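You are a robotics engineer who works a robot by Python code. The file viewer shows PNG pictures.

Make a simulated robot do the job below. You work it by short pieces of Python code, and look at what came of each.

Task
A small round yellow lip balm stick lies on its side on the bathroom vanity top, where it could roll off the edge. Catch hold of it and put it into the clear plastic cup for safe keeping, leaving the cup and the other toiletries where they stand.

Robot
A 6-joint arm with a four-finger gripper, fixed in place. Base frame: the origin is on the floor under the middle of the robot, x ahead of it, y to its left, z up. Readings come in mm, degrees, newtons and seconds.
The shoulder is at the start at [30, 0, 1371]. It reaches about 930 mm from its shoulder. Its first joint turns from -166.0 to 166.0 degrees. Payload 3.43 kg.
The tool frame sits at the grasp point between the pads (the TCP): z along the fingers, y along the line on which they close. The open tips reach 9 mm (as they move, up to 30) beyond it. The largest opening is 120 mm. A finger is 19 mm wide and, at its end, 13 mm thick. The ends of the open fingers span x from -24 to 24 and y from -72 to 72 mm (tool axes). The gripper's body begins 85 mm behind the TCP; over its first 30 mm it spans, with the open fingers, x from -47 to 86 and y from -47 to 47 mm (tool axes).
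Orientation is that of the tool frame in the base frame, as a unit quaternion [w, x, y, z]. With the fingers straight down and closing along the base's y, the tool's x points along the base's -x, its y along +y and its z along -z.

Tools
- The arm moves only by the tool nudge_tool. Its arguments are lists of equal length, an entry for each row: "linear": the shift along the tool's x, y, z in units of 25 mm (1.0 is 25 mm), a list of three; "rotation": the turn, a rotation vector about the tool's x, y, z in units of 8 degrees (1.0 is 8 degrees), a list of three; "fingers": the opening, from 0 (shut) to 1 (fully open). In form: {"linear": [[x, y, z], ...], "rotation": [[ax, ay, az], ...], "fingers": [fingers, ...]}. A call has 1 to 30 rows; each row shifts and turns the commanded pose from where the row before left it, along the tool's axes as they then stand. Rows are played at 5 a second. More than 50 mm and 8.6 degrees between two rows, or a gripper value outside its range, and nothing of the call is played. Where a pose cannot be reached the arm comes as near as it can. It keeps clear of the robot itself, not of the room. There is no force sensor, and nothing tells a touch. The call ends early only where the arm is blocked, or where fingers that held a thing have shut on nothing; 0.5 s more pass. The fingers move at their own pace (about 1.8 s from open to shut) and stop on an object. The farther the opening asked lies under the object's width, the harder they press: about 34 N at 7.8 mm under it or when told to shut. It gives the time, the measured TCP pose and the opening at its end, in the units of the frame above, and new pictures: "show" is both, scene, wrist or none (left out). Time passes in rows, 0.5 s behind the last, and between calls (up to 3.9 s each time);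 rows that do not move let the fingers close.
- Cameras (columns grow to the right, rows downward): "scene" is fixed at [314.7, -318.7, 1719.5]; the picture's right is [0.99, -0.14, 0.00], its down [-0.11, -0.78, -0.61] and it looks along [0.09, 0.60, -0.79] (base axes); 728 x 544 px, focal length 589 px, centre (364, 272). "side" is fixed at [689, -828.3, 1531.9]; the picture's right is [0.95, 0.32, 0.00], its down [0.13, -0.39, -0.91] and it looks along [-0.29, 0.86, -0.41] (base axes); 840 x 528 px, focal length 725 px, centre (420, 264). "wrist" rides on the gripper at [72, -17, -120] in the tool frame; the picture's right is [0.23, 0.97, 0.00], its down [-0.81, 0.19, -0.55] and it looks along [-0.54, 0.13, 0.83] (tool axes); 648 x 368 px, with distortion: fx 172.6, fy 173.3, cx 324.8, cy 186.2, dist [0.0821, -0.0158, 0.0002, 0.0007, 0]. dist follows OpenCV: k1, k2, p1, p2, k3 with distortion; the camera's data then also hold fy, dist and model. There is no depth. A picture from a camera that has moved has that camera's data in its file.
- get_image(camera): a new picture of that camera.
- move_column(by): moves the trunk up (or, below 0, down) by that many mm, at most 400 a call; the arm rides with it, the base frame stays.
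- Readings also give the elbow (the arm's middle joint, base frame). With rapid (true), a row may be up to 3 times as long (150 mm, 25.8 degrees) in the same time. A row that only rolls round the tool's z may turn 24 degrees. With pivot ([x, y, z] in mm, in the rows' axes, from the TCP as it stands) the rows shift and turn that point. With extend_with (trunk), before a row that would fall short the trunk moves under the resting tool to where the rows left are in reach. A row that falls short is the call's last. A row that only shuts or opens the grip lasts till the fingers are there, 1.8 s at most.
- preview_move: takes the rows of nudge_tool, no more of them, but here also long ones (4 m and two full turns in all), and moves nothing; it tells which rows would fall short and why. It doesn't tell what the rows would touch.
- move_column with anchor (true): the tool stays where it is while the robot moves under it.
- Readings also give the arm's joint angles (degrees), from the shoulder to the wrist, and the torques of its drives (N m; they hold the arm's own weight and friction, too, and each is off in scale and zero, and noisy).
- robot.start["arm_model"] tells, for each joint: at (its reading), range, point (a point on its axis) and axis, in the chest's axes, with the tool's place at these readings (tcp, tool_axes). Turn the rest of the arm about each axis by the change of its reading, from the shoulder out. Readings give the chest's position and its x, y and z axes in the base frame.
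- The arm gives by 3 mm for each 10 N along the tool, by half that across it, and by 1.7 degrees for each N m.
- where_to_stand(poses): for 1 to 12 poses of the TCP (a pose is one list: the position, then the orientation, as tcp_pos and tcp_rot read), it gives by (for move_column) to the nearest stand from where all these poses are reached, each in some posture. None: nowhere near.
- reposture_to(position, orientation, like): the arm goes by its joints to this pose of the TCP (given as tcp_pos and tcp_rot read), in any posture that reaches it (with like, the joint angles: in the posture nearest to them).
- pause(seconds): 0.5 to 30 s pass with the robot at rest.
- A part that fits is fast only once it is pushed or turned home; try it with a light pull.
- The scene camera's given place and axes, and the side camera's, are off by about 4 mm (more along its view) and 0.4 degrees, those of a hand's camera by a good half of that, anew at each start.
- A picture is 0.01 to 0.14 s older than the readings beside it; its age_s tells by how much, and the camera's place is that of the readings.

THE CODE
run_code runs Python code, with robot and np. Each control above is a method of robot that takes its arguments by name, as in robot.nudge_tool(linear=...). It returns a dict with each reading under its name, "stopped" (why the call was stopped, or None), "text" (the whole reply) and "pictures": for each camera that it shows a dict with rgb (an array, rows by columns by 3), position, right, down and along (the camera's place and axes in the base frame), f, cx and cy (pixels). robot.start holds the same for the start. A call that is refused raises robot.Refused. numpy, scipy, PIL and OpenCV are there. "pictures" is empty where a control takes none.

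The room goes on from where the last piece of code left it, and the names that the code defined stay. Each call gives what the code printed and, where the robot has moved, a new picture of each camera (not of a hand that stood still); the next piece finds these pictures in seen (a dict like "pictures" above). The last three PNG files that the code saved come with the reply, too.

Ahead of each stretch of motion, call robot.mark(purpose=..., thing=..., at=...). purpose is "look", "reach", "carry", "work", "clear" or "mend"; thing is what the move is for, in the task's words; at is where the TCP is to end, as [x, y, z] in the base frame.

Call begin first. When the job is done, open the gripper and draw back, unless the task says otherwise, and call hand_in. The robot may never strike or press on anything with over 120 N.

Request:
begin()

```text
The code runs in /workdir/runs/start0.
clock: 0.0
tcp_pos: [222.4, 366.5, 1304.0]
tcp_rot: [0.0, 0.001, 1.0, 0.0]
gripper_width: 119.7
joint angles: [-62.3, 14.4, 0.0, 109.9, 0.0, 55.7, 62.3]
joint torques: [2.18, -12.31, -0.84, -8.75, 0.02, -0.12, 0.22]
elbow: [89.6, 109.5, 1704.7]
trunk travel left (down, up): [-282.0, 158.0]
chest position: [1.2, -0.3, 1371.1]
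chest axes: [[1.0, 0.0002, 0.0], [-0.0002, 1.0, 0.0], [0.0, 0.0, 1.0]]
at 0 s; pictures: scene, wrist, side
```

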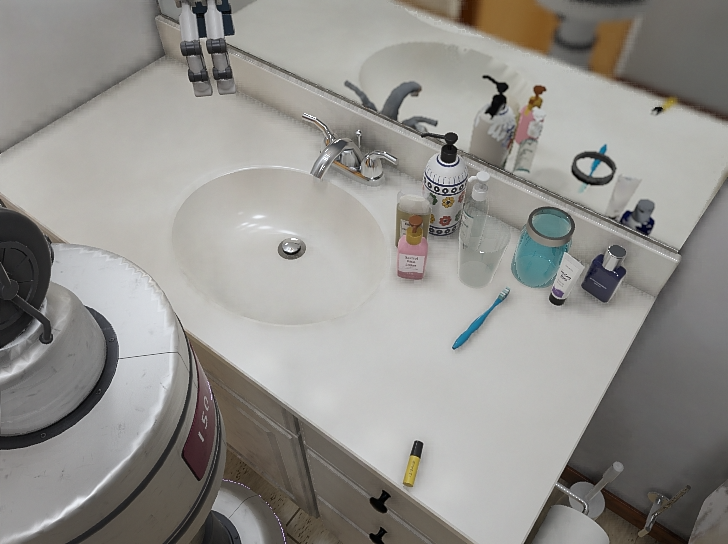

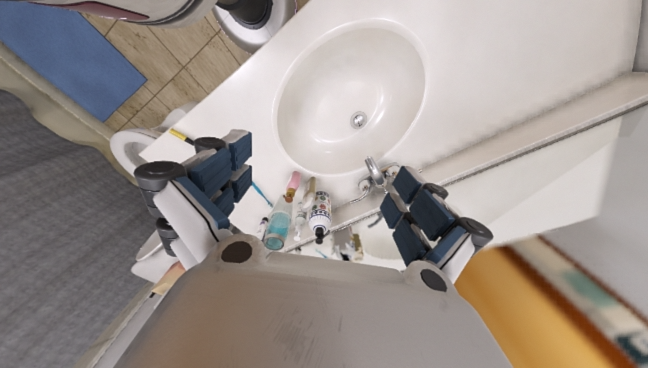

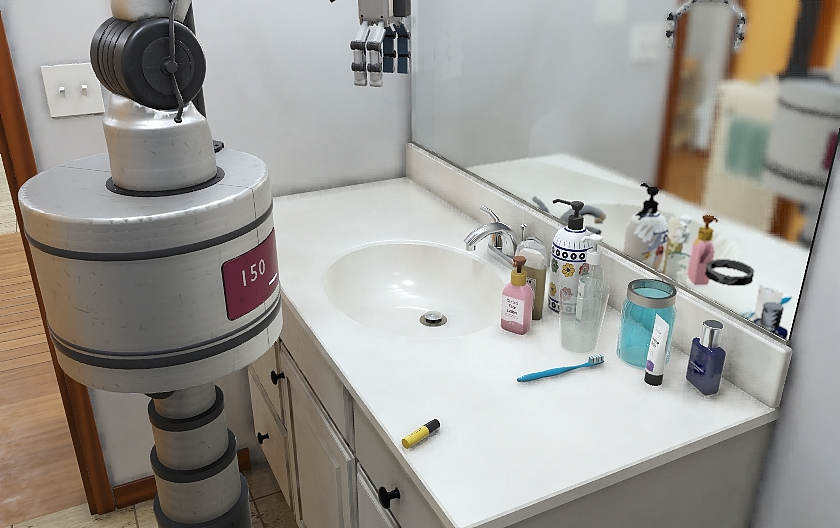

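```python
from PIL import Image
import cv2
S=robot.start
print(S.keys())
print(S['text'])
print(S['arm_model'])
P=S['pictures']
for k,v in P.items():
    print(k,{a:b for a,b in v.items() if a!='rgb'})
def crop(pic,x0,y0,x1,y1,s,name):
    im=Image.fromarray(pic['rgb']).crop((x0,y0,x1,y1)).resize(((x1-x0)*s,(y1-y0)*s),Image.BICUBIC)
    im.save(name); return im
crop(P['scene'],380,420,460,500,10,'a.png')
crop(P['side'],380,395,460,475,10,'b.png')
crop(P['scene'],380,120,640,360,4,'c.png')
```

```text
dict_keys(['stopped', 'text', 'clock', 'tcp_pos', 'tcp_rot', 'gripper_width', 'joint angles', 'joint torques', 'elbow', 'trunk travel left (down, up)', 'chest position', 'chest axes', 'pictures', 'arm_model'])
clock: 0.0
tcp_pos: [222.4, 366.5, 1304.0]
tcp_rot: [0.0, 0.001, 1.0, 0.0]
gripper_width: 119.7
joint angles: [-62.3, 14.4, 0.0, 109.9, 0.0, 55.7, 62.3]
joint torques: [2.18, -12.31, -0.84, -8.75, 0.02, -0.12, 0.22]
elbow: [89.6, 109.5, 1704.7]
trunk travel left (down, up): [-282.0, 158.0]
chest position: [1.2, -0.3, 1371.1]
chest axes: [[1.0, 0.0002, 0.0], [-0.0002, 1.0, 0.0], [0.0, 0.0, 1.0]]
{'at': [-62.32, 14.41, 0.0, 109.86, 0.0, 55.73, 62.3], 'range': [[-164.0, 164.0], [-84.0, 118.0], [0.0, 0.0], [2.0, 147.0], [-164.0, 164.0], [-115.0, 115.0], [-172.0, 172.0]], 'point': [[30.0, 0.0, -163.8], [30.0, 0.0, 0.0], [42.3, 23.4, 102.7], [87.5, 109.7, 333.3], [137.3, 204.6, 305.0], [222.5, 367.0, 180.1], [222.5, 367.0, 110.1]], 'axis': [[0.0, 0.0, -1.0], [-0.8856, 0.4645, 0.0], [0.0, 0.0, 0.0], [-0.8856, 0.4645, 0.0], [0.3839, 0.7319, -0.563], [-0.8856, 0.4645, 0.0], [0.0, 0.0, -1.0]], 'slides': [False, False, False, False, False, False, False], 'tcp': [222.5, 367.0, -67.9], 'tool_axes': [[-1.0, -0.0003, 0.0], [-0.0003, 1.0, 0.0], [0.0, 0.0, -1.0]]}
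scene {'position': array([ 314.7, -318.7, 1719.5]), 'right': array([ 0.9896, -0.1435,  0.    ]), 'down': array([-0.1137, -0.7837, -0.6106]), 'along': array([ 0.0876,  0.6043, -0.7919]), 'f': 588.6, 'cx': 364.0, 'cy': 272.0, 'age_s': 0.072}
wrist {'position': array([ 151.6,  350.6, 1423.5]), 'right': array([-2.308e-01,  9.730e-01,  4.000e-04]), 'down': array([0.8107, 0.192 , 0.553 ]), 'along': array([ 0.538 ,  0.1279, -0.8332]), 'f': 172.6, 'cx': 324.8, 'cy': 186.2, 'fy': 173.3, 'dist': array([ 0.0821, -0.0158,  0.0002,  0.0007,  0.    ]), 'model': 'radial', 'age_s': 0.088}
side {'position': array([ 689. , -828.3, 1531.9]), 'right': array([0.9472, 0.3206, 0.    ]), 'down': array([ 0.1326, -0.3917, -0.9105]), 'along': array([-0.2919,  0.8624, -0.4135]), 'f': 725.3, 'cx': 420.0, 'cy': 264.0, 'age_s': 0.087}
at 0 s; pictures: a.png, b.png, c.png
```

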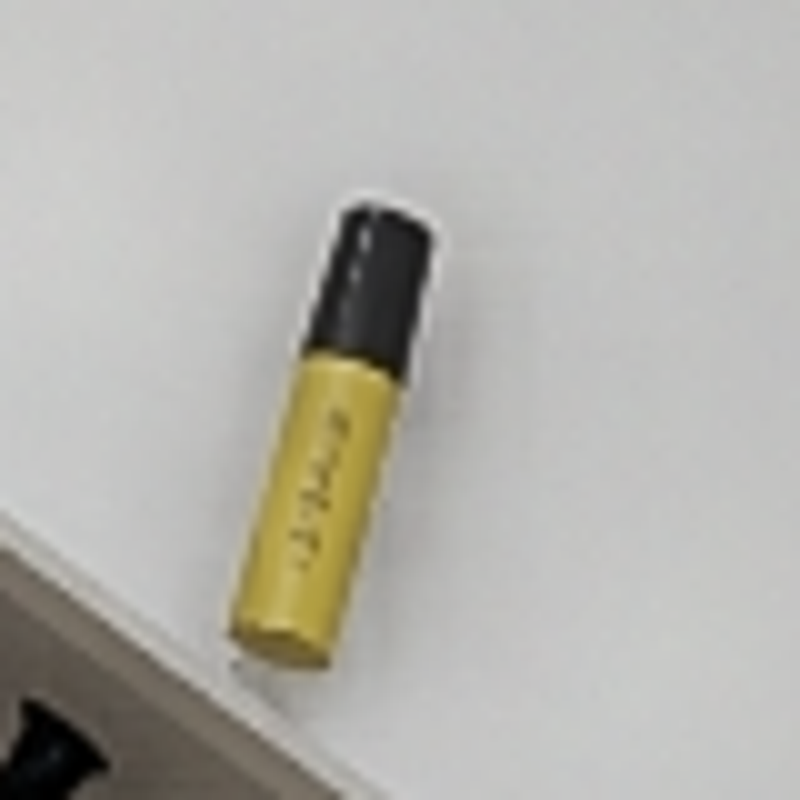

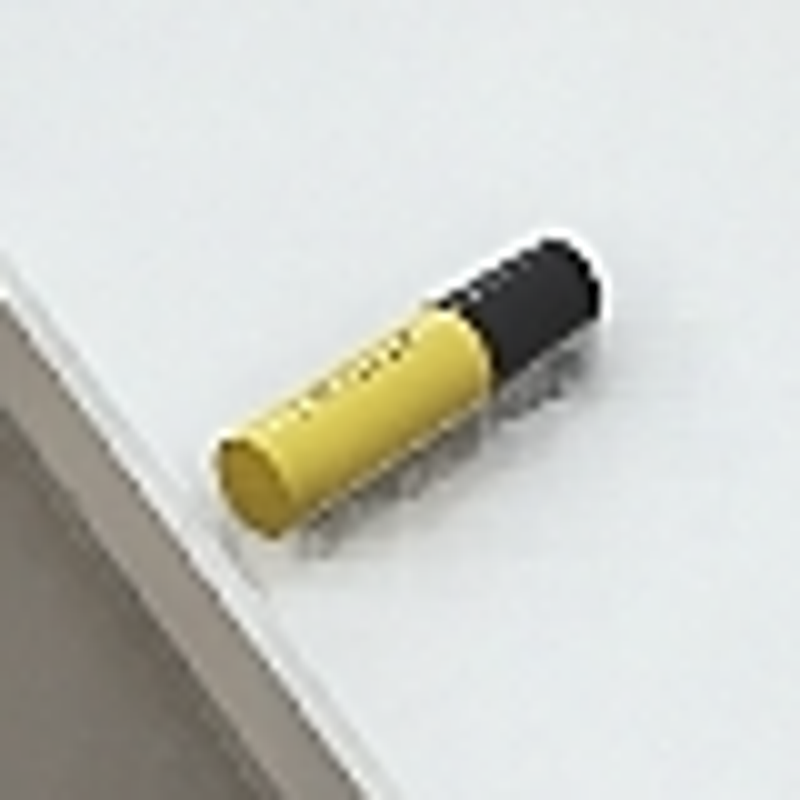

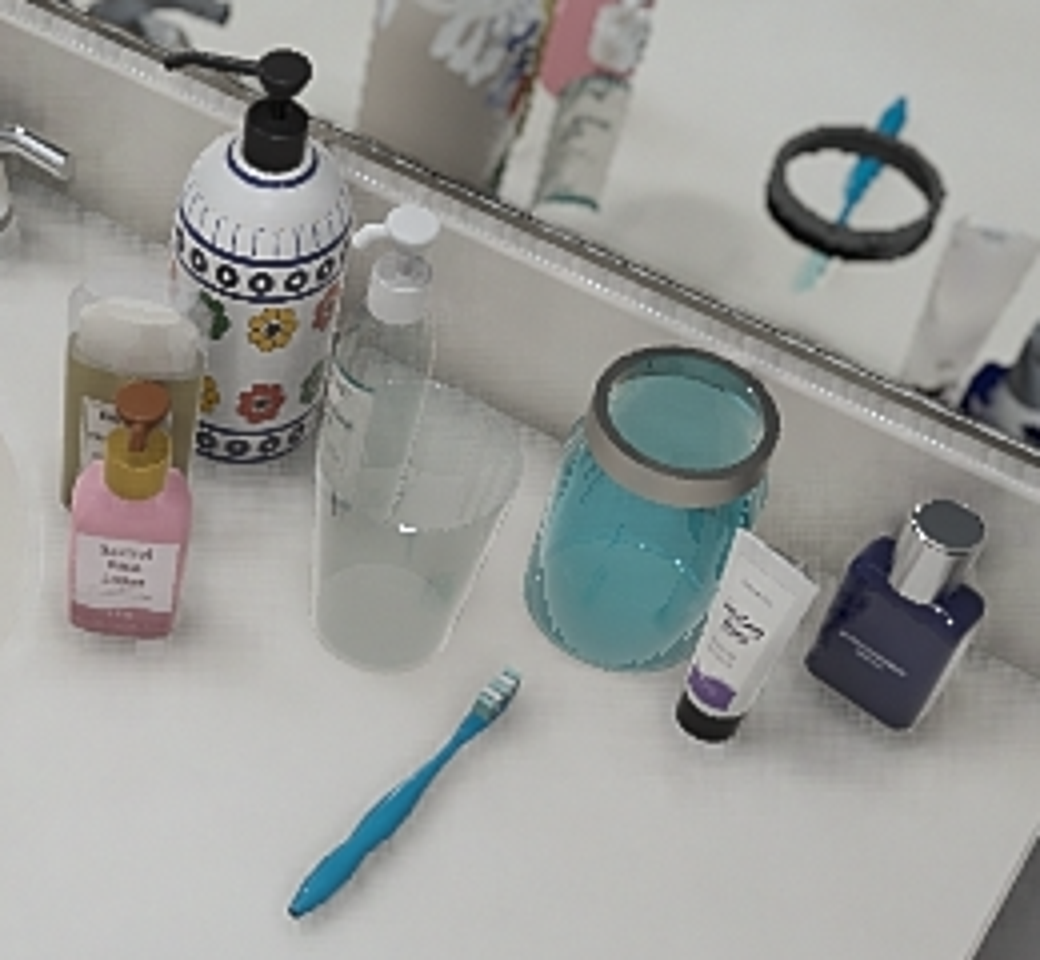

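```python
acc={}
for cam in ['scene','side','wrist']:
    L=[]
    for i in range(5):
        r=robot.get_image(camera=cam)
        L.append(r['pictures'][cam]['rgb'].astype(float))
    acc[cam]=dict(r['pictures'][cam]); acc[cam]['rgb']=np.mean(L,0).astype(np.uint8)
    print(cam, r['text'], np.std(L,0).mean())
def crop2(pic,x0,y0,x1,y1,s,name,lo=100,hi=230):
    a=np.clip((pic['rgb'].astype(float)-lo)/(hi-lo)*255,0,255).astype(np.uint8)
    im=Image.fromarray(a).crop((x0,y0,x1,y1)).resize(((x1-x0)*s,(y1-y0)*s),Image.BICUBIC)
    im.save(name); return im
crop2(acc['scene'],440,160,540,300,8,'a.png',90,220)
crop2(acc['side'],540,220,640,360,8,'b.png',100,250)
crop(acc['side'],480,180,760,420,4,'c.png')
```

```text
scene taken 0.6398011534404047
side taken 0.6959805369259163
wrist taken 3.6923542499163515
at 0 s; pictures: a.png, b.png, c.png
```

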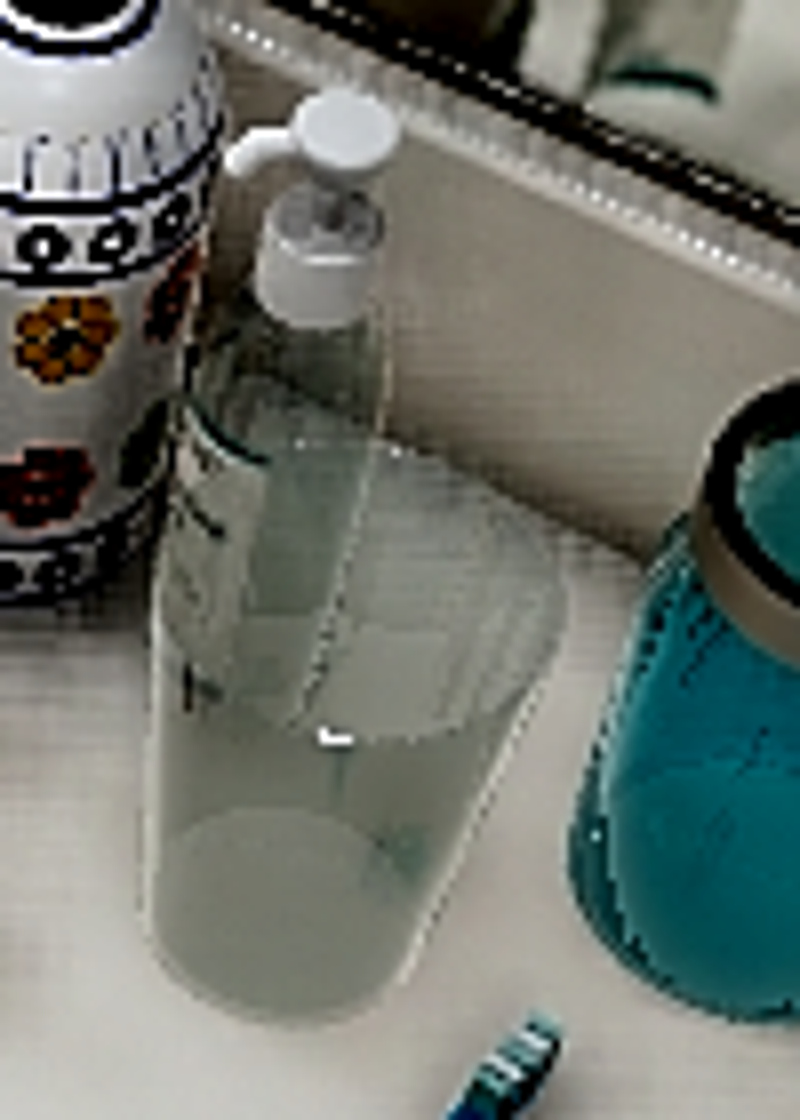

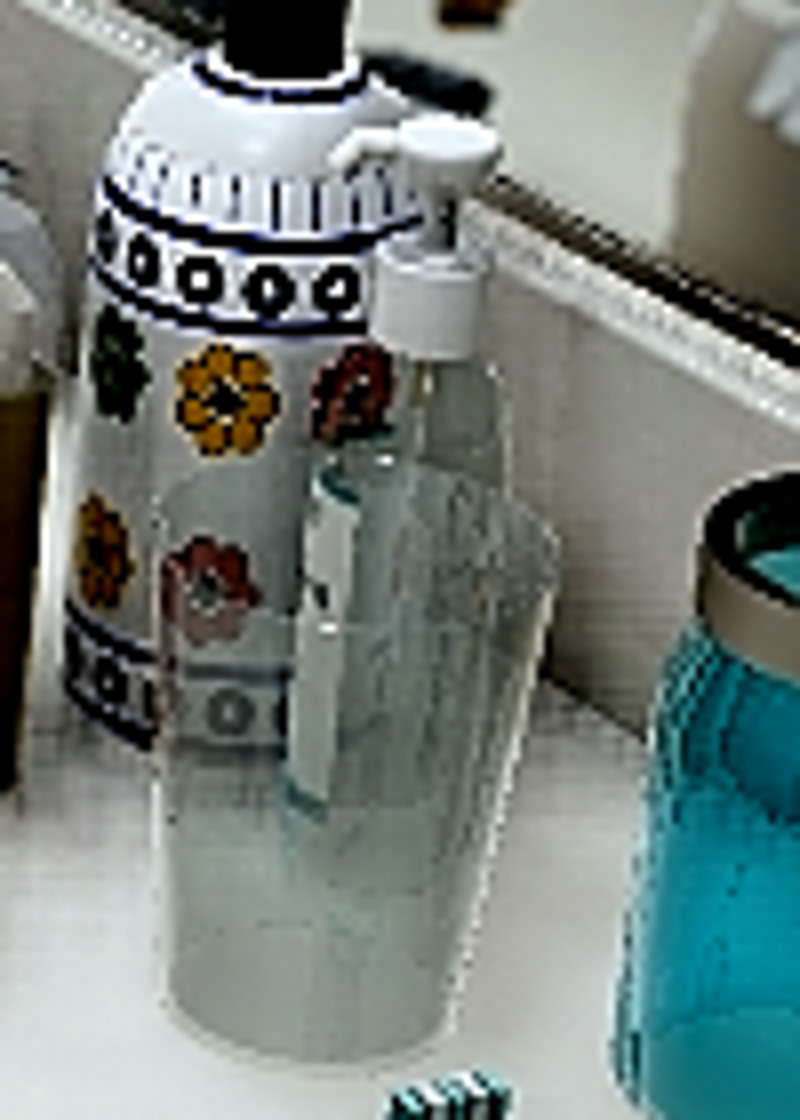

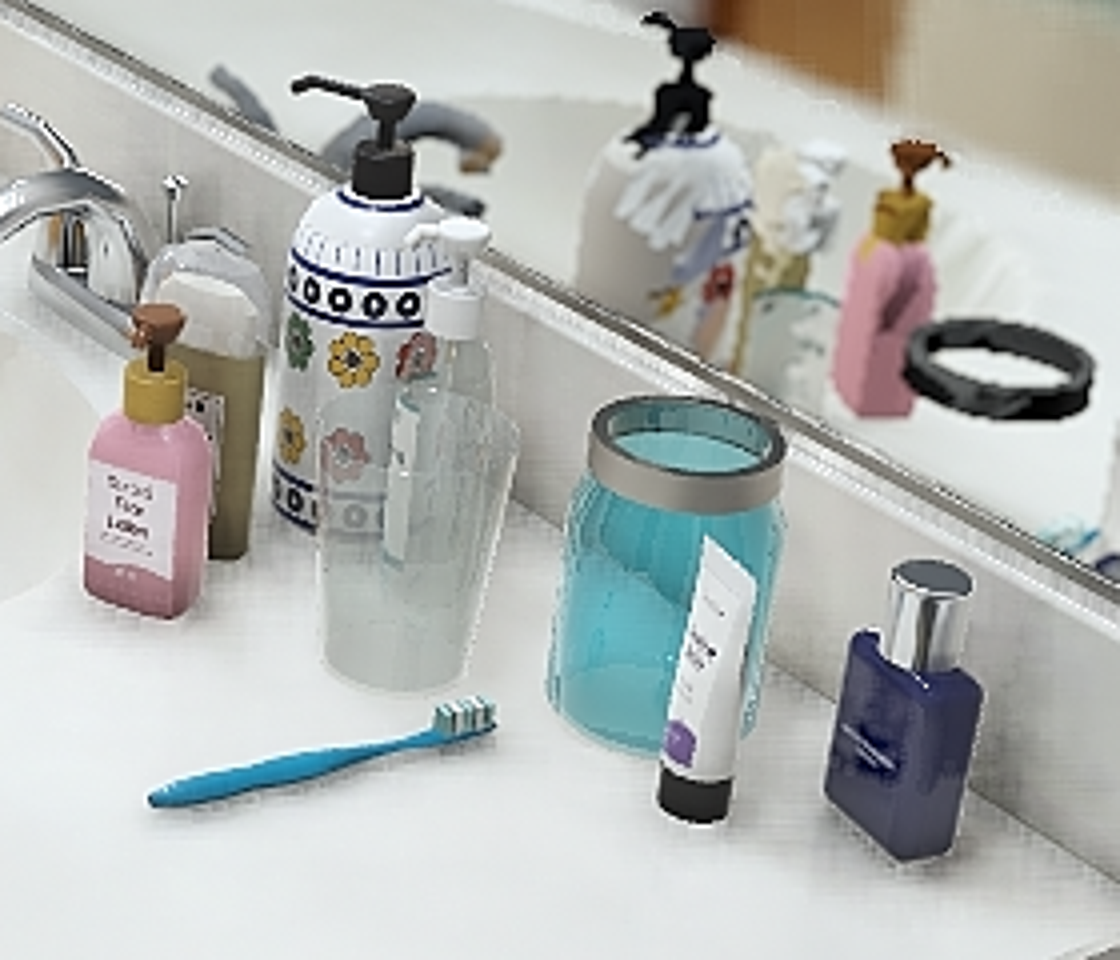

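```python
def ray(pic,u,v):
    if 'dist' in pic:
        K=np.array([[pic['f'],0,pic['cx']],[0,pic['fy'],pic['cy']],[0,0,1]])
        x,y=cv2.undistortPointsIter(np.array([[[u,v]]],float),K,np.array(pic['dist']),None,None,(3,200,1e-9))[0,0]
    else:
        x=(u-pic['cx'])/pic['f']; y=(v-pic['cy'])/pic['f']
    d=x*np.array(pic['right'])+y*np.array(pic['down'])+np.array(pic['along'])
    return np.array(pic['position'],float), d/np.linalg.norm(d)
def proj(pic,p):
    q=np.array(p,float)-pic['position']
    c=np.array([q@pic['right'],q@pic['down'],q@pic['along']])
    if 'dist' in pic:
        K=np.array([[pic['f'],0,pic['cx']],[0,pic['fy'],pic['cy']],[0,0,1]])
        return cv2.projectPoints(c.reshape(1,1,3),np.zeros(3),np.zeros(3),K,np.array(pic['dist']))[0][0,0]
    return np.array([pic['cx']+pic['f']*c[0]/c[2],pic['cy']+pic['f']*c[1]/c[2]])
def tri(*rs):
    A=np.zeros((3,3));b=np.zeros(3)
    for o,d in rs:
        M=np.eye(3)-np.outer(d,d);A+=M;b+=M@o
    p=np.linalg.solve(A,b)
    return p,[np.linalg.norm(np.cross(p-o,d)) for o,d in rs]
def onz(pic,u,v,z):
    o,d=ray(pic,u,v);return o+d*(z-o[2])/d[2]
np.set_printoptions(precision=1,suppress=True)
sc,sd,wr=P['scene'],P['side'],P['wrist']
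pts={
'balm yellow end':((408,484.6),(405.4,443.9)),
'balm black end':((419.0,443),(436.7,423.2)),
'cup rim':((440+368/8,160+592/8),(540+358/8,220+545/8)),
'cup base':((440+282/8,160+916/8),(540+308/8,220+990/8)),
'white pump top':((440+345/8,160+128/8),(540+450/8,220+135/8)),
'black pump top':((380+286/4,120+66/4),(480+391/4,180+93/4)),
'black pump tip':((380+168/4,120+62/4),(480+297/4,180+85/4)),
'pink pump top':((380+143/4,120+400/4),(480+160/4,180+315/4)),
'jar rim':((380+687/4,120+412/4),(480+688/4,180+436/4)),
'perfume top':((380+947/4,120+527/4),(480+932/4,180+579/4)),
'tb tip':((380+294/4,120+911/4),(480+151/4,180+800/4)),
'drain':((291,245),(433,317)),
'counter corner':((655,297),(777,410)),
'splash corner':((680,255),(791,345)),
'splash far':((157,17),(409,143)),
'counter far':((166,56),(407,177)),
}
T={}
for k,(a,b) in pts.items():
    p,e=tri(ray(sc,*a),ray(sd,*b));T[k]=p;print(k,p,np.array(e),proj(wr,p))
crop(acc['wrist'],140,100,400,270,4,'c.png')
```

```text
balm yellow end [411.6 -65.8 890.8] [2. 2.] [164.7 129.6]
balm black end [438.8  -9.7 892.4] [1.6 1.6] [188.4 143.5]
cup rim [602.1 280.2 998.5] [0.1 0.1] [273.6 221. ]
cup base [600.9 279.7 891.6] [0.6 0.6] [280.4 200.8]
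white pump top [ 606.1  348.4 1063.6] [1. 1.] [290.5 240.6]
black pump top [ 564.   409.6 1098.7] [0.7 0.7] [311.6 244.3]
black pump tip [ 519.9  428.1 1091.1] [0.9 0.9] [321.3 232.8]
pink pump top [ 487.7  301.5 1026.7] [0.4 0.4] [281.7 201.2]
jar rim [ 706.8  273.5 1016.3] [0.5 0.5] [268.  245.2]
perfume top [799.1 215.  998.3] [1.1 1.1] [252.2 254.5]
tb tip [526.1 138.5 891.6] [1.3 1.3] [241.5 177.3]
drain [275.8 487.5 781.3] [2.7 2.7] [354.2 121.5]
counter corner [906.  197.1 879.3] [3.1 3.1] [257.  245.4]
splash corner [904.7 201.7 989.6] [2.8 2.8] [249.1 267.8]
splash far [  29.1 1026.2 1006.2] [0. 0.] [674.7  83.8]
counter far [  23.7 1023.7  908.5] [0.4 0.4] [618.4  74.7]
at 0 s; pictures: c.png
```

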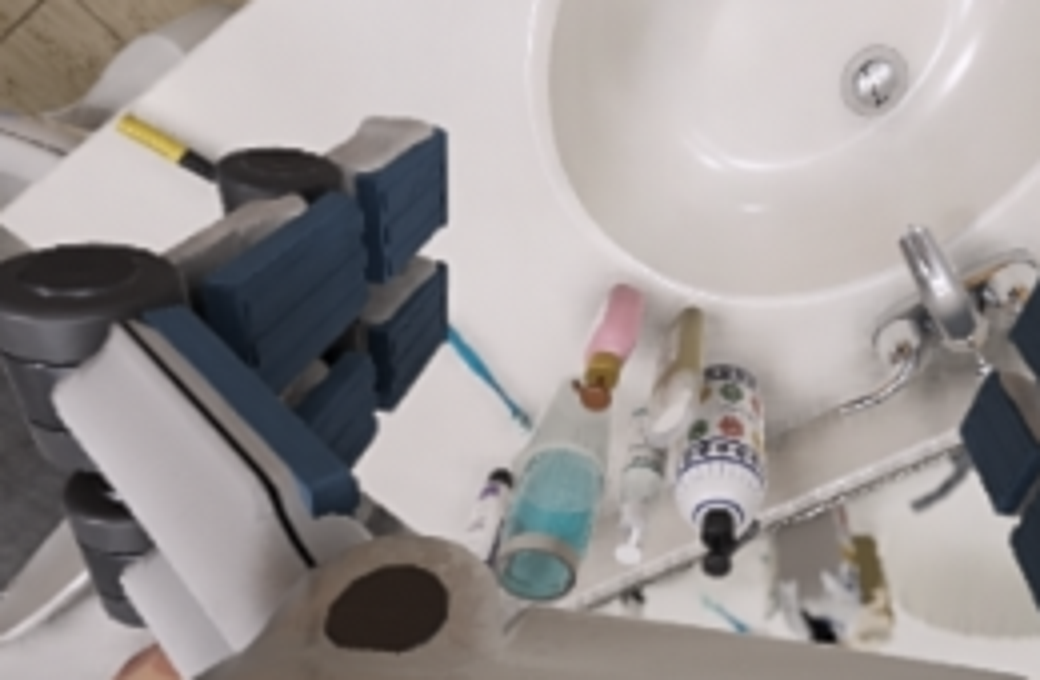

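```python
crop(acc['scene'],150,0,270,110,8,'a.png')
crop(acc['side'],330,0,440,100,8,'b.png')
crop(acc['wrist'],230,140,410,260,7,'c.png')
```

```text
at 0 s; pictures: a.png, b.png, c.png
```

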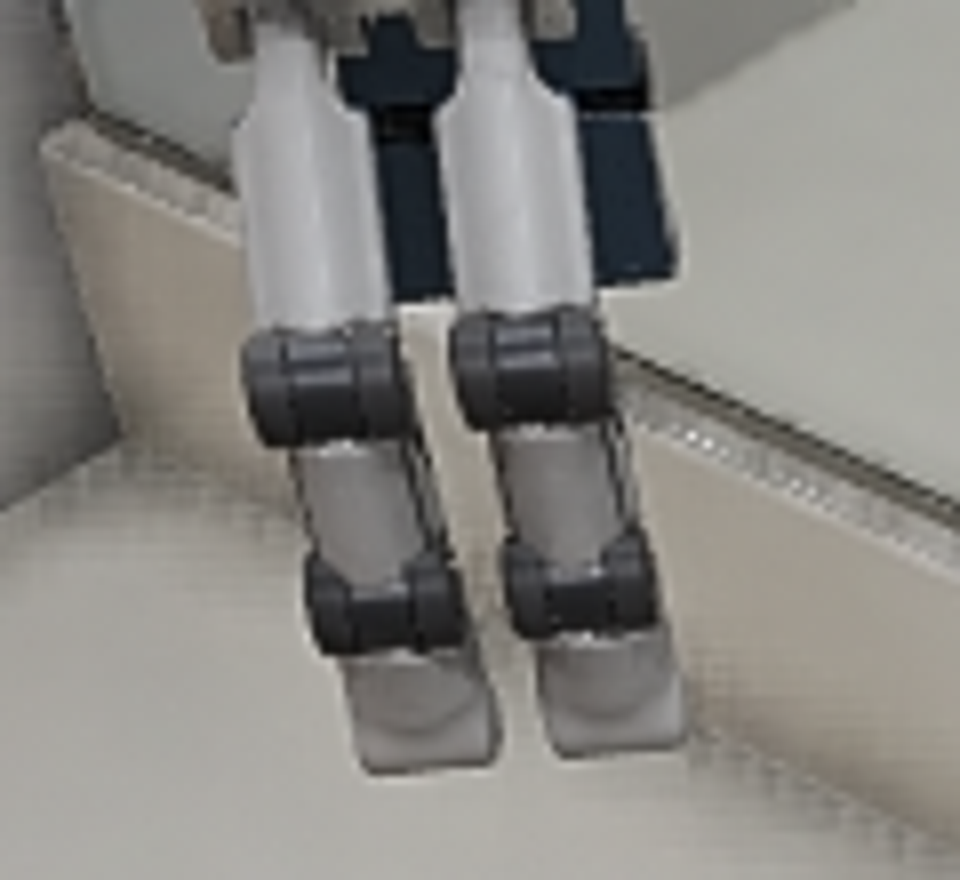

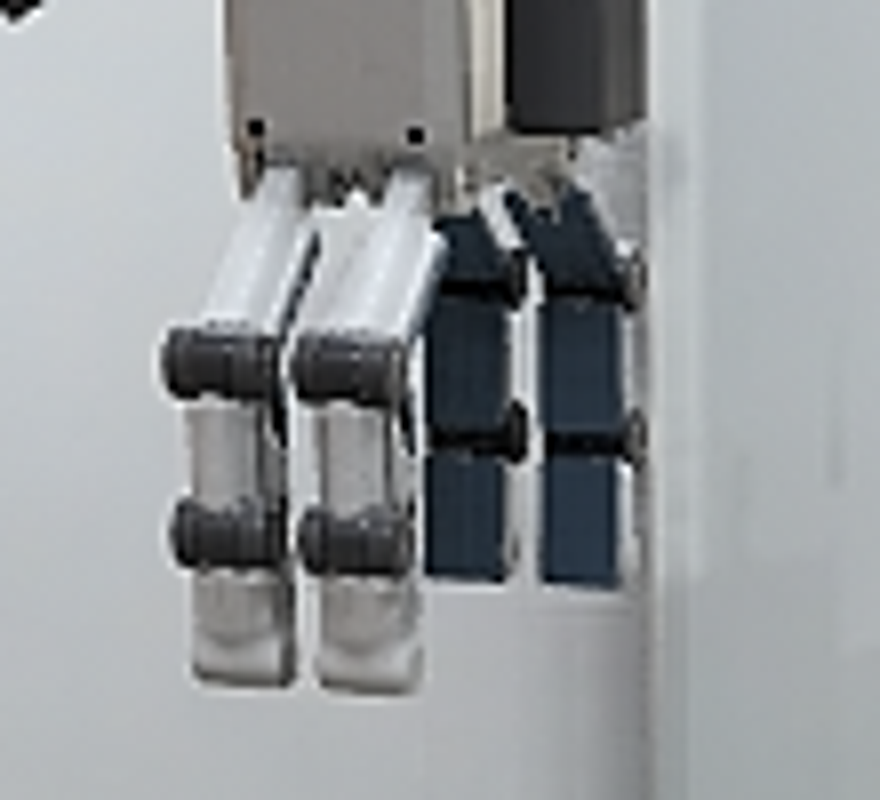

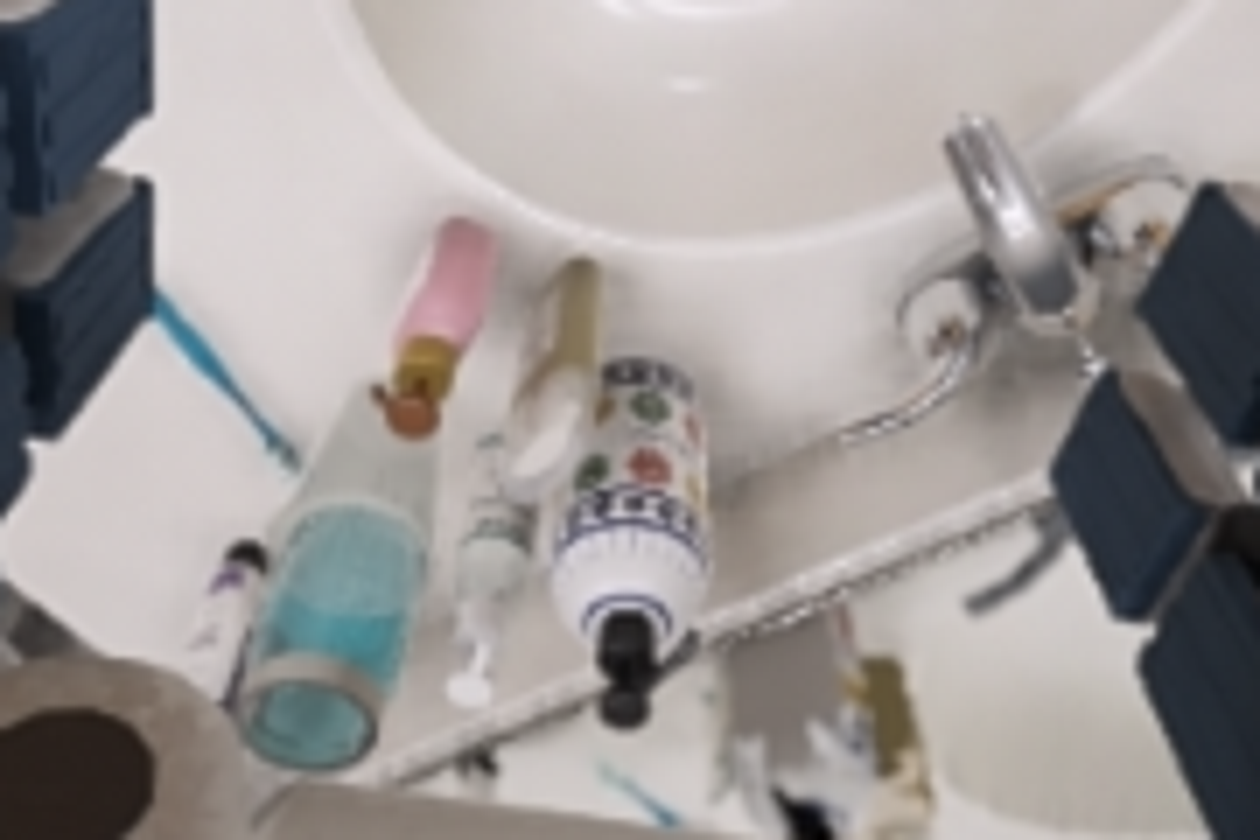

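```python
crop(acc['scene'],260,100,420,270,6,'a.png')
crop(acc['side'],400,190,570,340,6,'b.png')
crop(acc['wrist'],0,0,648,368,2,'c.png')
```

```text
at 0 s; pictures: a.png, b.png, c.png
```

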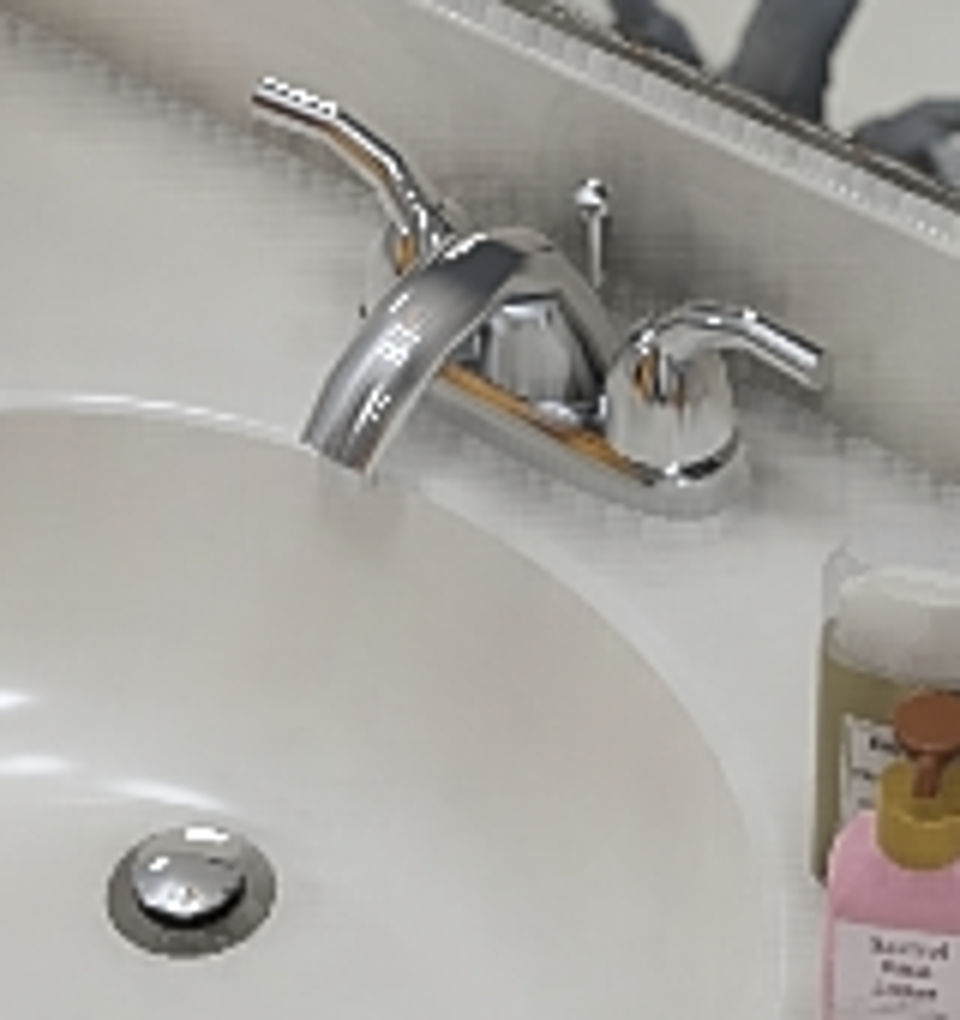

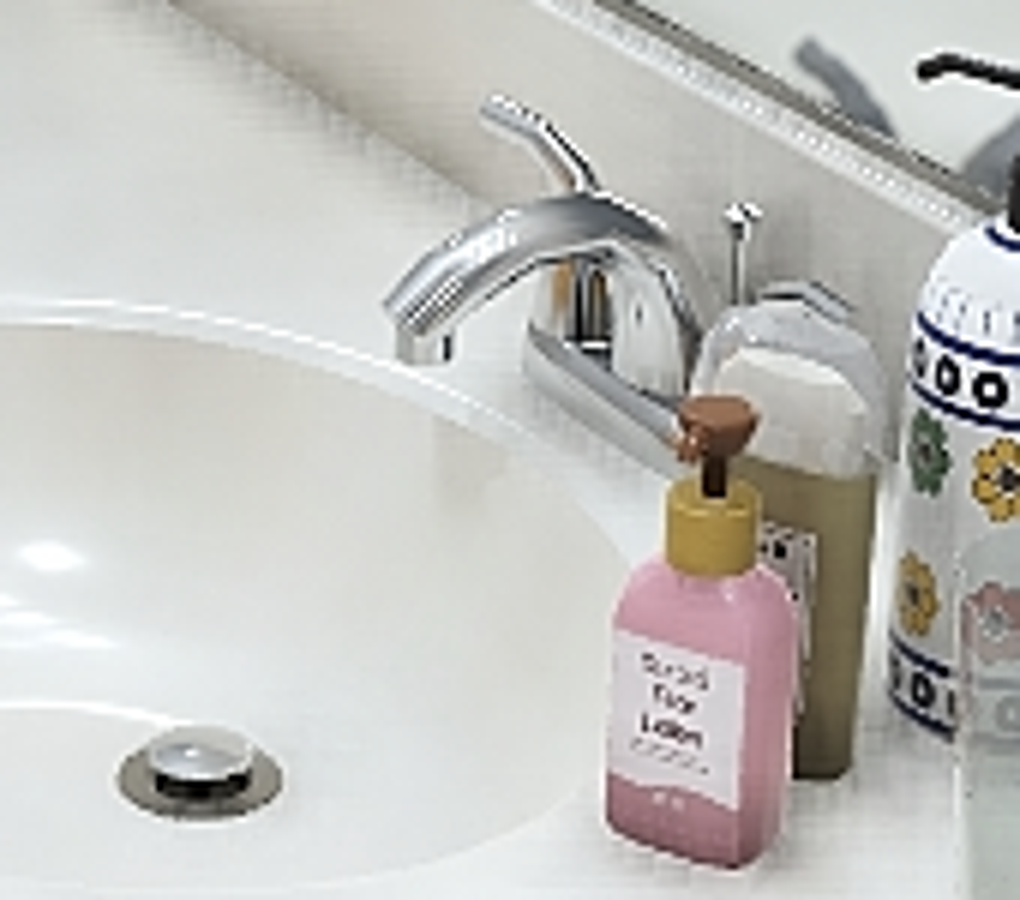

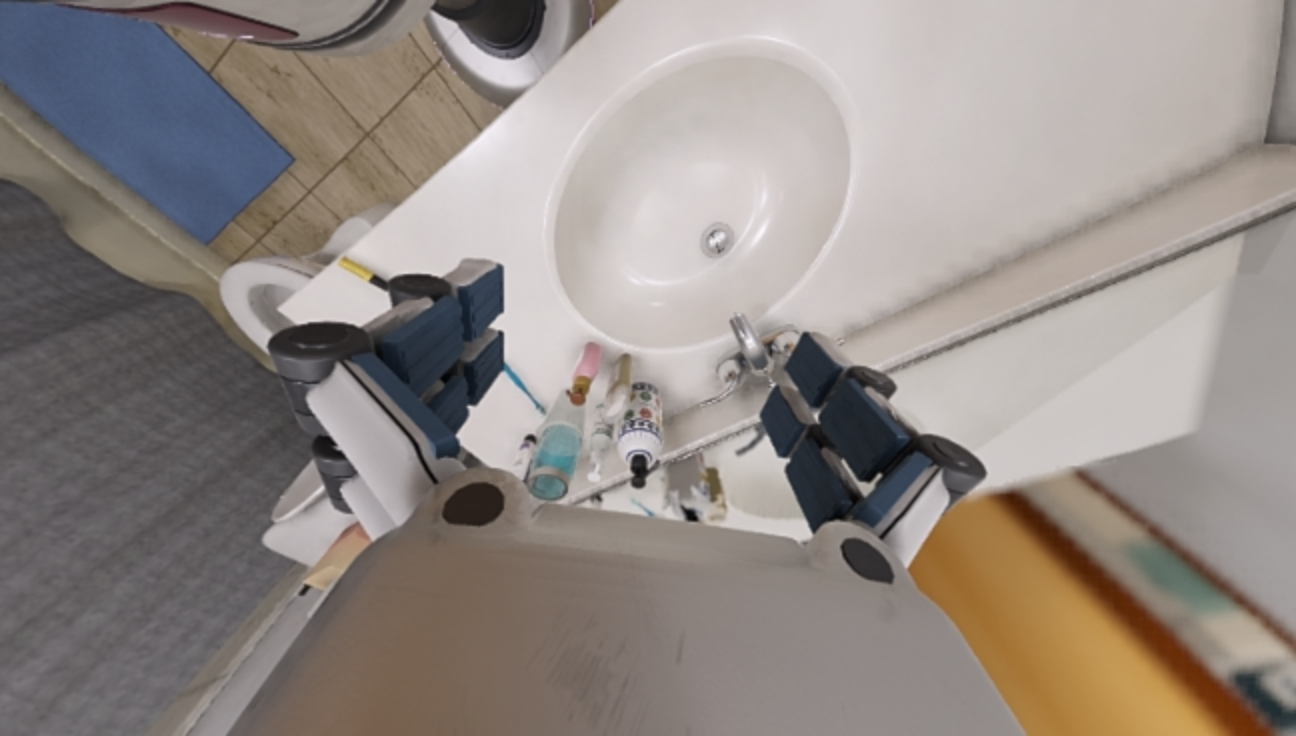

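```python
from scipy.optimize import least_squares
from scipy.spatial.transform import Rotation as Rot
def Rq(q): return Rot.from_quat([q[1],q[2],q[3],q[0]]).as_matrix()
def qR(R):
    q=Rot.from_matrix(R).as_quat(); return [q[3],q[0],q[1],q[2]]
def adj(pic,c):
    # c: rotvec(deg) and shift(mm) in the camera's own axes
    M=np.array([pic['right'],pic['down'],pic['along']]).T
    M2=M@Rot.from_rotvec(np.radians(c[:3])).as_matrix()
    q=dict(pic);q['right'],q['down'],q['along']=M2.T;q['position']=np.array(pic['position'])+M@c[3:]
    return q
p0=np.array(S['tcp_pos']);R0=Rq(S['tcp_rot'])
for y in (60,-60,-72):
  for x in (24,5,-5,-24):
    p=p0+R0@np.array([x,y,9]);print(x,y,(proj(sc,p)-[150,0])*8,(proj(sd,p)-[330,0])*8,(proj(wr,p)-[230,140])*7)
views={'sc':('scene',sc),'sd':('side',sd),'w0':('wrist',wr)}
obs={k:{'sc':a,'sd':b} for k,(a,b) in pts.items() if k not in('splash corner','counter corner','splash far')}
obs['drain']={'sc':(260+191/6,100+890/6),'sd':(400+201/6,190+779/6),'w0':(358.6,120.1)}
obs['rod']={'sc':(260+592/6,100+194/6),'sd':(400+741/6,190+214/6),'w0':(230+1094/7,140+365/7)}
obs['spout']={'sc':(260+336/6,100+457/6),'sd':(400+398/6,190+320/6),'w0':(230+965/7,140+125/7)}
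obs['lever']={'sc':(260+260/6,100+90/6),'sd':(400+487/6,190+106/6)}
obs['balm yellow end']['w0']=(140+122/4,100+123/4)
obs['balm seam']={'sc':(415.5,457.6),'sd':(425.3,430.0),'w0':(140+184/4,100+156/4)}
obs['white pump top']['w0']=(230+469/7,140+689/7)
obs['black pump top']['w0']=(230+625/7,140+710/7)
obs['pink pump top']['w0']=(230+412/7,140+417/7)
obs['jar rim']['w0']=(230+311/7,140+724/7)
obs['counter far']={'sc':(150+124/8,440/8),'sd':(407,177),'w0':(632,72)}
sig={'counter far':2,'cup rim':1.5,'cup base':1.5,'spout':1}
known=[('sc',p0+R0@[-24,60,9],(234.5,34.5),1),
('sd',p0+R0@[24,60,9],(330+426/8,578/8),1),('sd',p0+R0@[-24,60,9],(330+617/8,588/8),1),
('sc',p0+R0@[0,-70,9],(150+526/8,762/8),1),('sd',p0+R0@[0,-70,9],(330+300/8,691/8),1)]
def BA():
    keys=list(obs)
    x0=np.concatenate([np.zeros(18)]+[tri(*[ray(views[v][1],*uv) for v,uv in obs[k].items()])[0] for k in keys])
    def f(x):
        C={'scene':x[:6],'side':x[6:12],'wrist':x[12:18]}
        V={v:adj(p,C[n]) for v,(n,p) in views.items()}
        r=[x[:3]/.35,x[3:6]/[3,3,5],x[6:9]/.35,x[9:12]/[3,3,5],x[12:15]/.25,x[15:18]/[2,2,3]]
        for i,k in enumerate(keys):
            for v,uv in obs[k].items(): r.append((proj(V[v],x[18+3*i:21+3*i])-uv)/sig.get(k,.5))
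        for v,p,uv,s in known: r.append((proj(V[v],p)-uv)/s)
        return np.concatenate(r)
    s=least_squares(f,x0,loss='soft_l1',f_scale=2)
    x=s.x;cov=np.sqrt(np.diag(np.linalg.inv(s.jac.T@s.jac)))
    C={'scene':x[:6],'side':x[6:12],'wrist':x[12:18]}
    V={v:adj(p,C[n]) for v,(n,p) in views.items()}
    with np.printoptions(precision=2): print(C, s.cost)
    T={}
    for i,k in enumerate(keys):
        T[k]=x[18+3*i:21+3*i];print(k,T[k],cov[18+3*i:21+3*i],[proj(V[v],T[k])-uv for v,uv in obs[k].items()])
    for v,p,uv,s_ in known: print(v,proj(V[v],p)-uv)
    return C,V,T
C,V,T=BA()
```

```text
24 60 [366.  285.8] [446.9 617.4] [1209.2  163.2]
5 60 [482.7 276.9] [525.  622.2] [1134.5  298.9]
-5 60 [543.9 272.2] [566.3 624.8] [1099.7  362.8]
-24 60 [659.8 263.3] [645.3 629.7] [1040.4  472.7]
24 -60 [340.9 720.3] [239.7 714.1] [140.2 -84.7]
5 -60 [469.6 709.5] [323.4 719.8] [142.   86.5]
-5 -60 [537.1 703.8] [367.8 722.8] [142.4 166. ]
-24 -60 [665.  693.1] [452.7 728.6] [142.3 301. ]
24 -72 [338.1 768.8] [217.  724.7] [  13.7 -116. ]
5 -72 [468.2 757.7] [301.4 730.5] [25.9 60.9]
-5 -72 [536.4 751.9] [346.1 733.5] [ 31.  142.8]
-24 -72 [665.5 740.9] [431.6 739.4] [ 38.8 281.6]
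{'scene': array([ 0.03, -0.12, -0.05, -0.44, -0.38, -4.3 ]), 'side': array([-0.32,  0.14,  0.04,  2.21,  0.83,  3.5 ]), 'wrist': array([-0.05, -0.18,  0.29, -0.64,  0.22, -1.77])} 7.708438447336698
balm yellow end [413.  -61.9 880.5] [2.1 2.4 2.6] [array([0.1, 0.1]), array([ 0.1, -0.2]), array([ 0.1, -0.3])]
balm black end [440.4  -4.3 880.7] [2.  2.5 2.8] [array([ 0.1, -0.1]), array([-0.1,  0. ])]
cup rim [606.4 293.8 984.3] [2.7 5.7 4.7] [array([-0.1,  0.1]), array([ 0.1, -0.1])]
cup base [605.1 293.  875.8] [2.9 6.  5.6] [array([ 0.3, -0.3]), array([-0.4,  0.2])]
white pump top [ 610.5  364.3 1049.8] [1.8 2.5 2.2] [array([ 0.3, -0.1]), array([-0.3,  0.1]), array([ 0.1, -0. ])]
black pump top [ 567.9  429.5 1083.9] [1.7 2.5 2.1] [array([0., 0.]), array([-0.,  0.]), array([0. , 0.1])]
black pump tip [ 522.9  449.8 1075.3] [1.6 3.4 2.4] [array([ 0.2, -0.2]), array([-0.2,  0.2])]
pink pump top [ 490.   317.1 1011.7] [1.6 2.3 2.1] [array([0. , 0.1]), array([ 0. , -0.1]), array([ 0.1, -0. ])]
jar rim [ 712.8  287.1 1002.7] [2.2 2.7 2.5] [array([-0.3, -0.1]), array([0.3, 0.1]), array([-0.4, -0.1])]
perfume top [805.6 224.8 986.8] [2.6 2.9 2.9] [array([ 0.1, -0.1]), array([-0.1,  0.1])]
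tb tip [528.8 147.6 877.7] [2.1 2.7 2.9] [array([-0.2,  0.2]), array([ 0.2, -0.1])]
drain [274.5 507.  751.9] [2.  3.5 3.6] [array([0.1, 0. ]), array([-0.1, -0. ]), array([0.1, 0. ])]
counter far [   3.2 1103.6  868.4] [ 5.9 20.1 12. ] [array([ 0.7, -0.5]), array([0.1, 0. ]), array([-0.2, -0.9])]
rod [437.9 628.6 948.5] [1.7 3.7 2.9] [array([ 0.1, -0.1]), array([-0.3,  0.2]), array([0. , 0.3])]
spout [339.3 527.8 934.3] [2.  4.1 3.5] [array([-0.6, -0.1]), array([0.4, 0.2]), array([-0.3,  0.3])]
lever [329.9 688.1 957.2] [1.7 5.5 3.5] [array([-0.3,  0.3]), array([ 0.4, -0.2])]
balm seam [430.4 -25.4 881.4] [2.1 2.4 2.6] [array([-0.3,  0. ]), array([0.2, 0.1]), array([-0.2,  0.1])]
sc [0.6 0.4]
sd [-0.7 -0.3]
sd [ 0.3 -0. ]
sc [-0.1 -0.2]
sd [-0.  -0.3]
at 0 s; pictures: none, as the robot has not moved
```

```python
AM=S['arm_model']
def fk(q,chest=np.array(S['chest position'])):
    Tm=np.eye(4);ptsj=[]
    for i in range(7):
        ax=np.array(AM['axis'][i]);pt=np.array(AM['point'][i])
        ptsj.append((Tm@np.r_[pt,1])[:3]+chest)
        if np.linalg.norm(ax)<.5: continue
        Ri=Rot.from_rotvec(ax/np.linalg.norm(ax)*np.radians(q[i]-AM['at'][i])).as_matrix()
        Ti=np.eye(4);Ti[:3,:3]=Ri;Ti[:3,3]=pt-Ri@pt;Tm=Tm@Ti
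    return (Tm@np.r_[AM['tcp'],1])[:3]+chest, Tm[:3,:3]@np.array(AM['tool_axes']).T, ptsj
def ik(p,R,q0):
    idx=[0,1,3,4,5,6]
    def f(x):
        q=np.zeros(7);q[idx]=x;pp,RR,_=fk(q)
        return np.r_[pp-p,Rot.from_matrix(RR@R.T).as_rotvec()*300]
    s=least_squares(f,np.array(q0)[idx]);q=np.zeros(7);q[idx]=s.x;return q,s.cost
Z=np.array([0,0,1.])
def graspR(b,t,camup=True):
    t=np.radians(t);z=-np.cos(t)*Z+np.sin(t)*b;x=np.cos(t)*b+np.sin(t)*Z
    if not camup:x=-x
    return np.array([x,np.cross(z,x),z]).T
a=T['balm black end']-T['balm yellow end'];a[2]=0;print('len',np.linalg.norm(a));a/=np.linalg.norm(a);print(np.degrees(np.arctan2(a[1],a[0])))
for nm,b,e in (('yellow',a,T['balm yellow end']),('black',-a,T['balm black end'])):
  for cu in (True,False):
    R=graspR(b,48,cu);c=e+10*b-6*Z;p=c-R@[-24 if cu else 24,0,30]
    q=np.array(S['joint angles']);rv=Rot.from_matrix(R@R0.T).as_rotvec()
    for s in np.linspace(0,1,12):
        q,cost=ik(p0+(p-p0)*s,Rot.from_rotvec(rv*s).as_matrix()@R0,q)
    print(nm,cu,p,q,round(cost,2),'turn',np.degrees(np.linalg.norm(rv)).round(),'elbow',fk(q)[2][3],'wrist',fk(q)[2][5])
from PIL import ImageDraw
def circ(c,r,n=48): return [np.array(c)+r*np.array([np.cos(t),np.sin(t),0]) for t in np.linspace(0,2*np.pi,n)]
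def overlay(pic,cam,box,s,P3,name,lo=0,hi=255):
    im=crop2(pic,*box,s,name,lo,hi);d=ImageDraw.Draw(im)
    for p in P3:
        u=(proj(cam,p)-box[:2])*s;d.ellipse([u[0]-2,u[1]-2,u[0]+2,u[1]+2],fill=(255,0,0))
    im.save(name)
PP=circ([606,293.5,984.3],41)+circ([606,293.5,873],30)
overlay(acc['scene'],V['sc'],(440,190,540,300),8,PP,'a.png',90,220)
overlay(acc['side'],V['sd'],(540,250,640,360),8,PP,'b.png',100,250)
overlay(acc['wrist'],V['w0'],(250,180,320,260),10,PP,'c.png',100,250)
```

```text
len 63.78295929798206
64.59743527228035
yellow True [414.6 -58.5 912.4] [ 36.4  78.4   0.  103.8  80.9  47.6  -2.9] 0.0 turn 121.0 elbow [ 315.9 -210.4 1405.9] wrist [ 335.6 -225.  1078.3]
yellow False [414.6 -58.5 912.4] [ 36.4  78.4   0.  103.8 -99.1 -47.6  -2.9] 0.0 turn 79.0 elbow [ 315.9 -210.5 1405.9] wrist [ 335.6 -225.  1078.3]
black True [438.8  -7.7 912.6] [-18.1  84.6   0.   73.4 -36.6  64.6 -17.5] 0.0 turn 79.0 elbow [ 369.1  110.2 1367.4] wrist [ 517.8  158.8 1078.5]
black False [438.8  -7.7 912.6] [-18.1  84.6   0.   73.4 -36.6  64.6 162.5] 0.0 turn 121.0 elbow [ 369.1  110.2 1367.4] wrist [ 517.8  158.8 1078.5]
at 0 s; pictures: a.png, b.png, c.png
```

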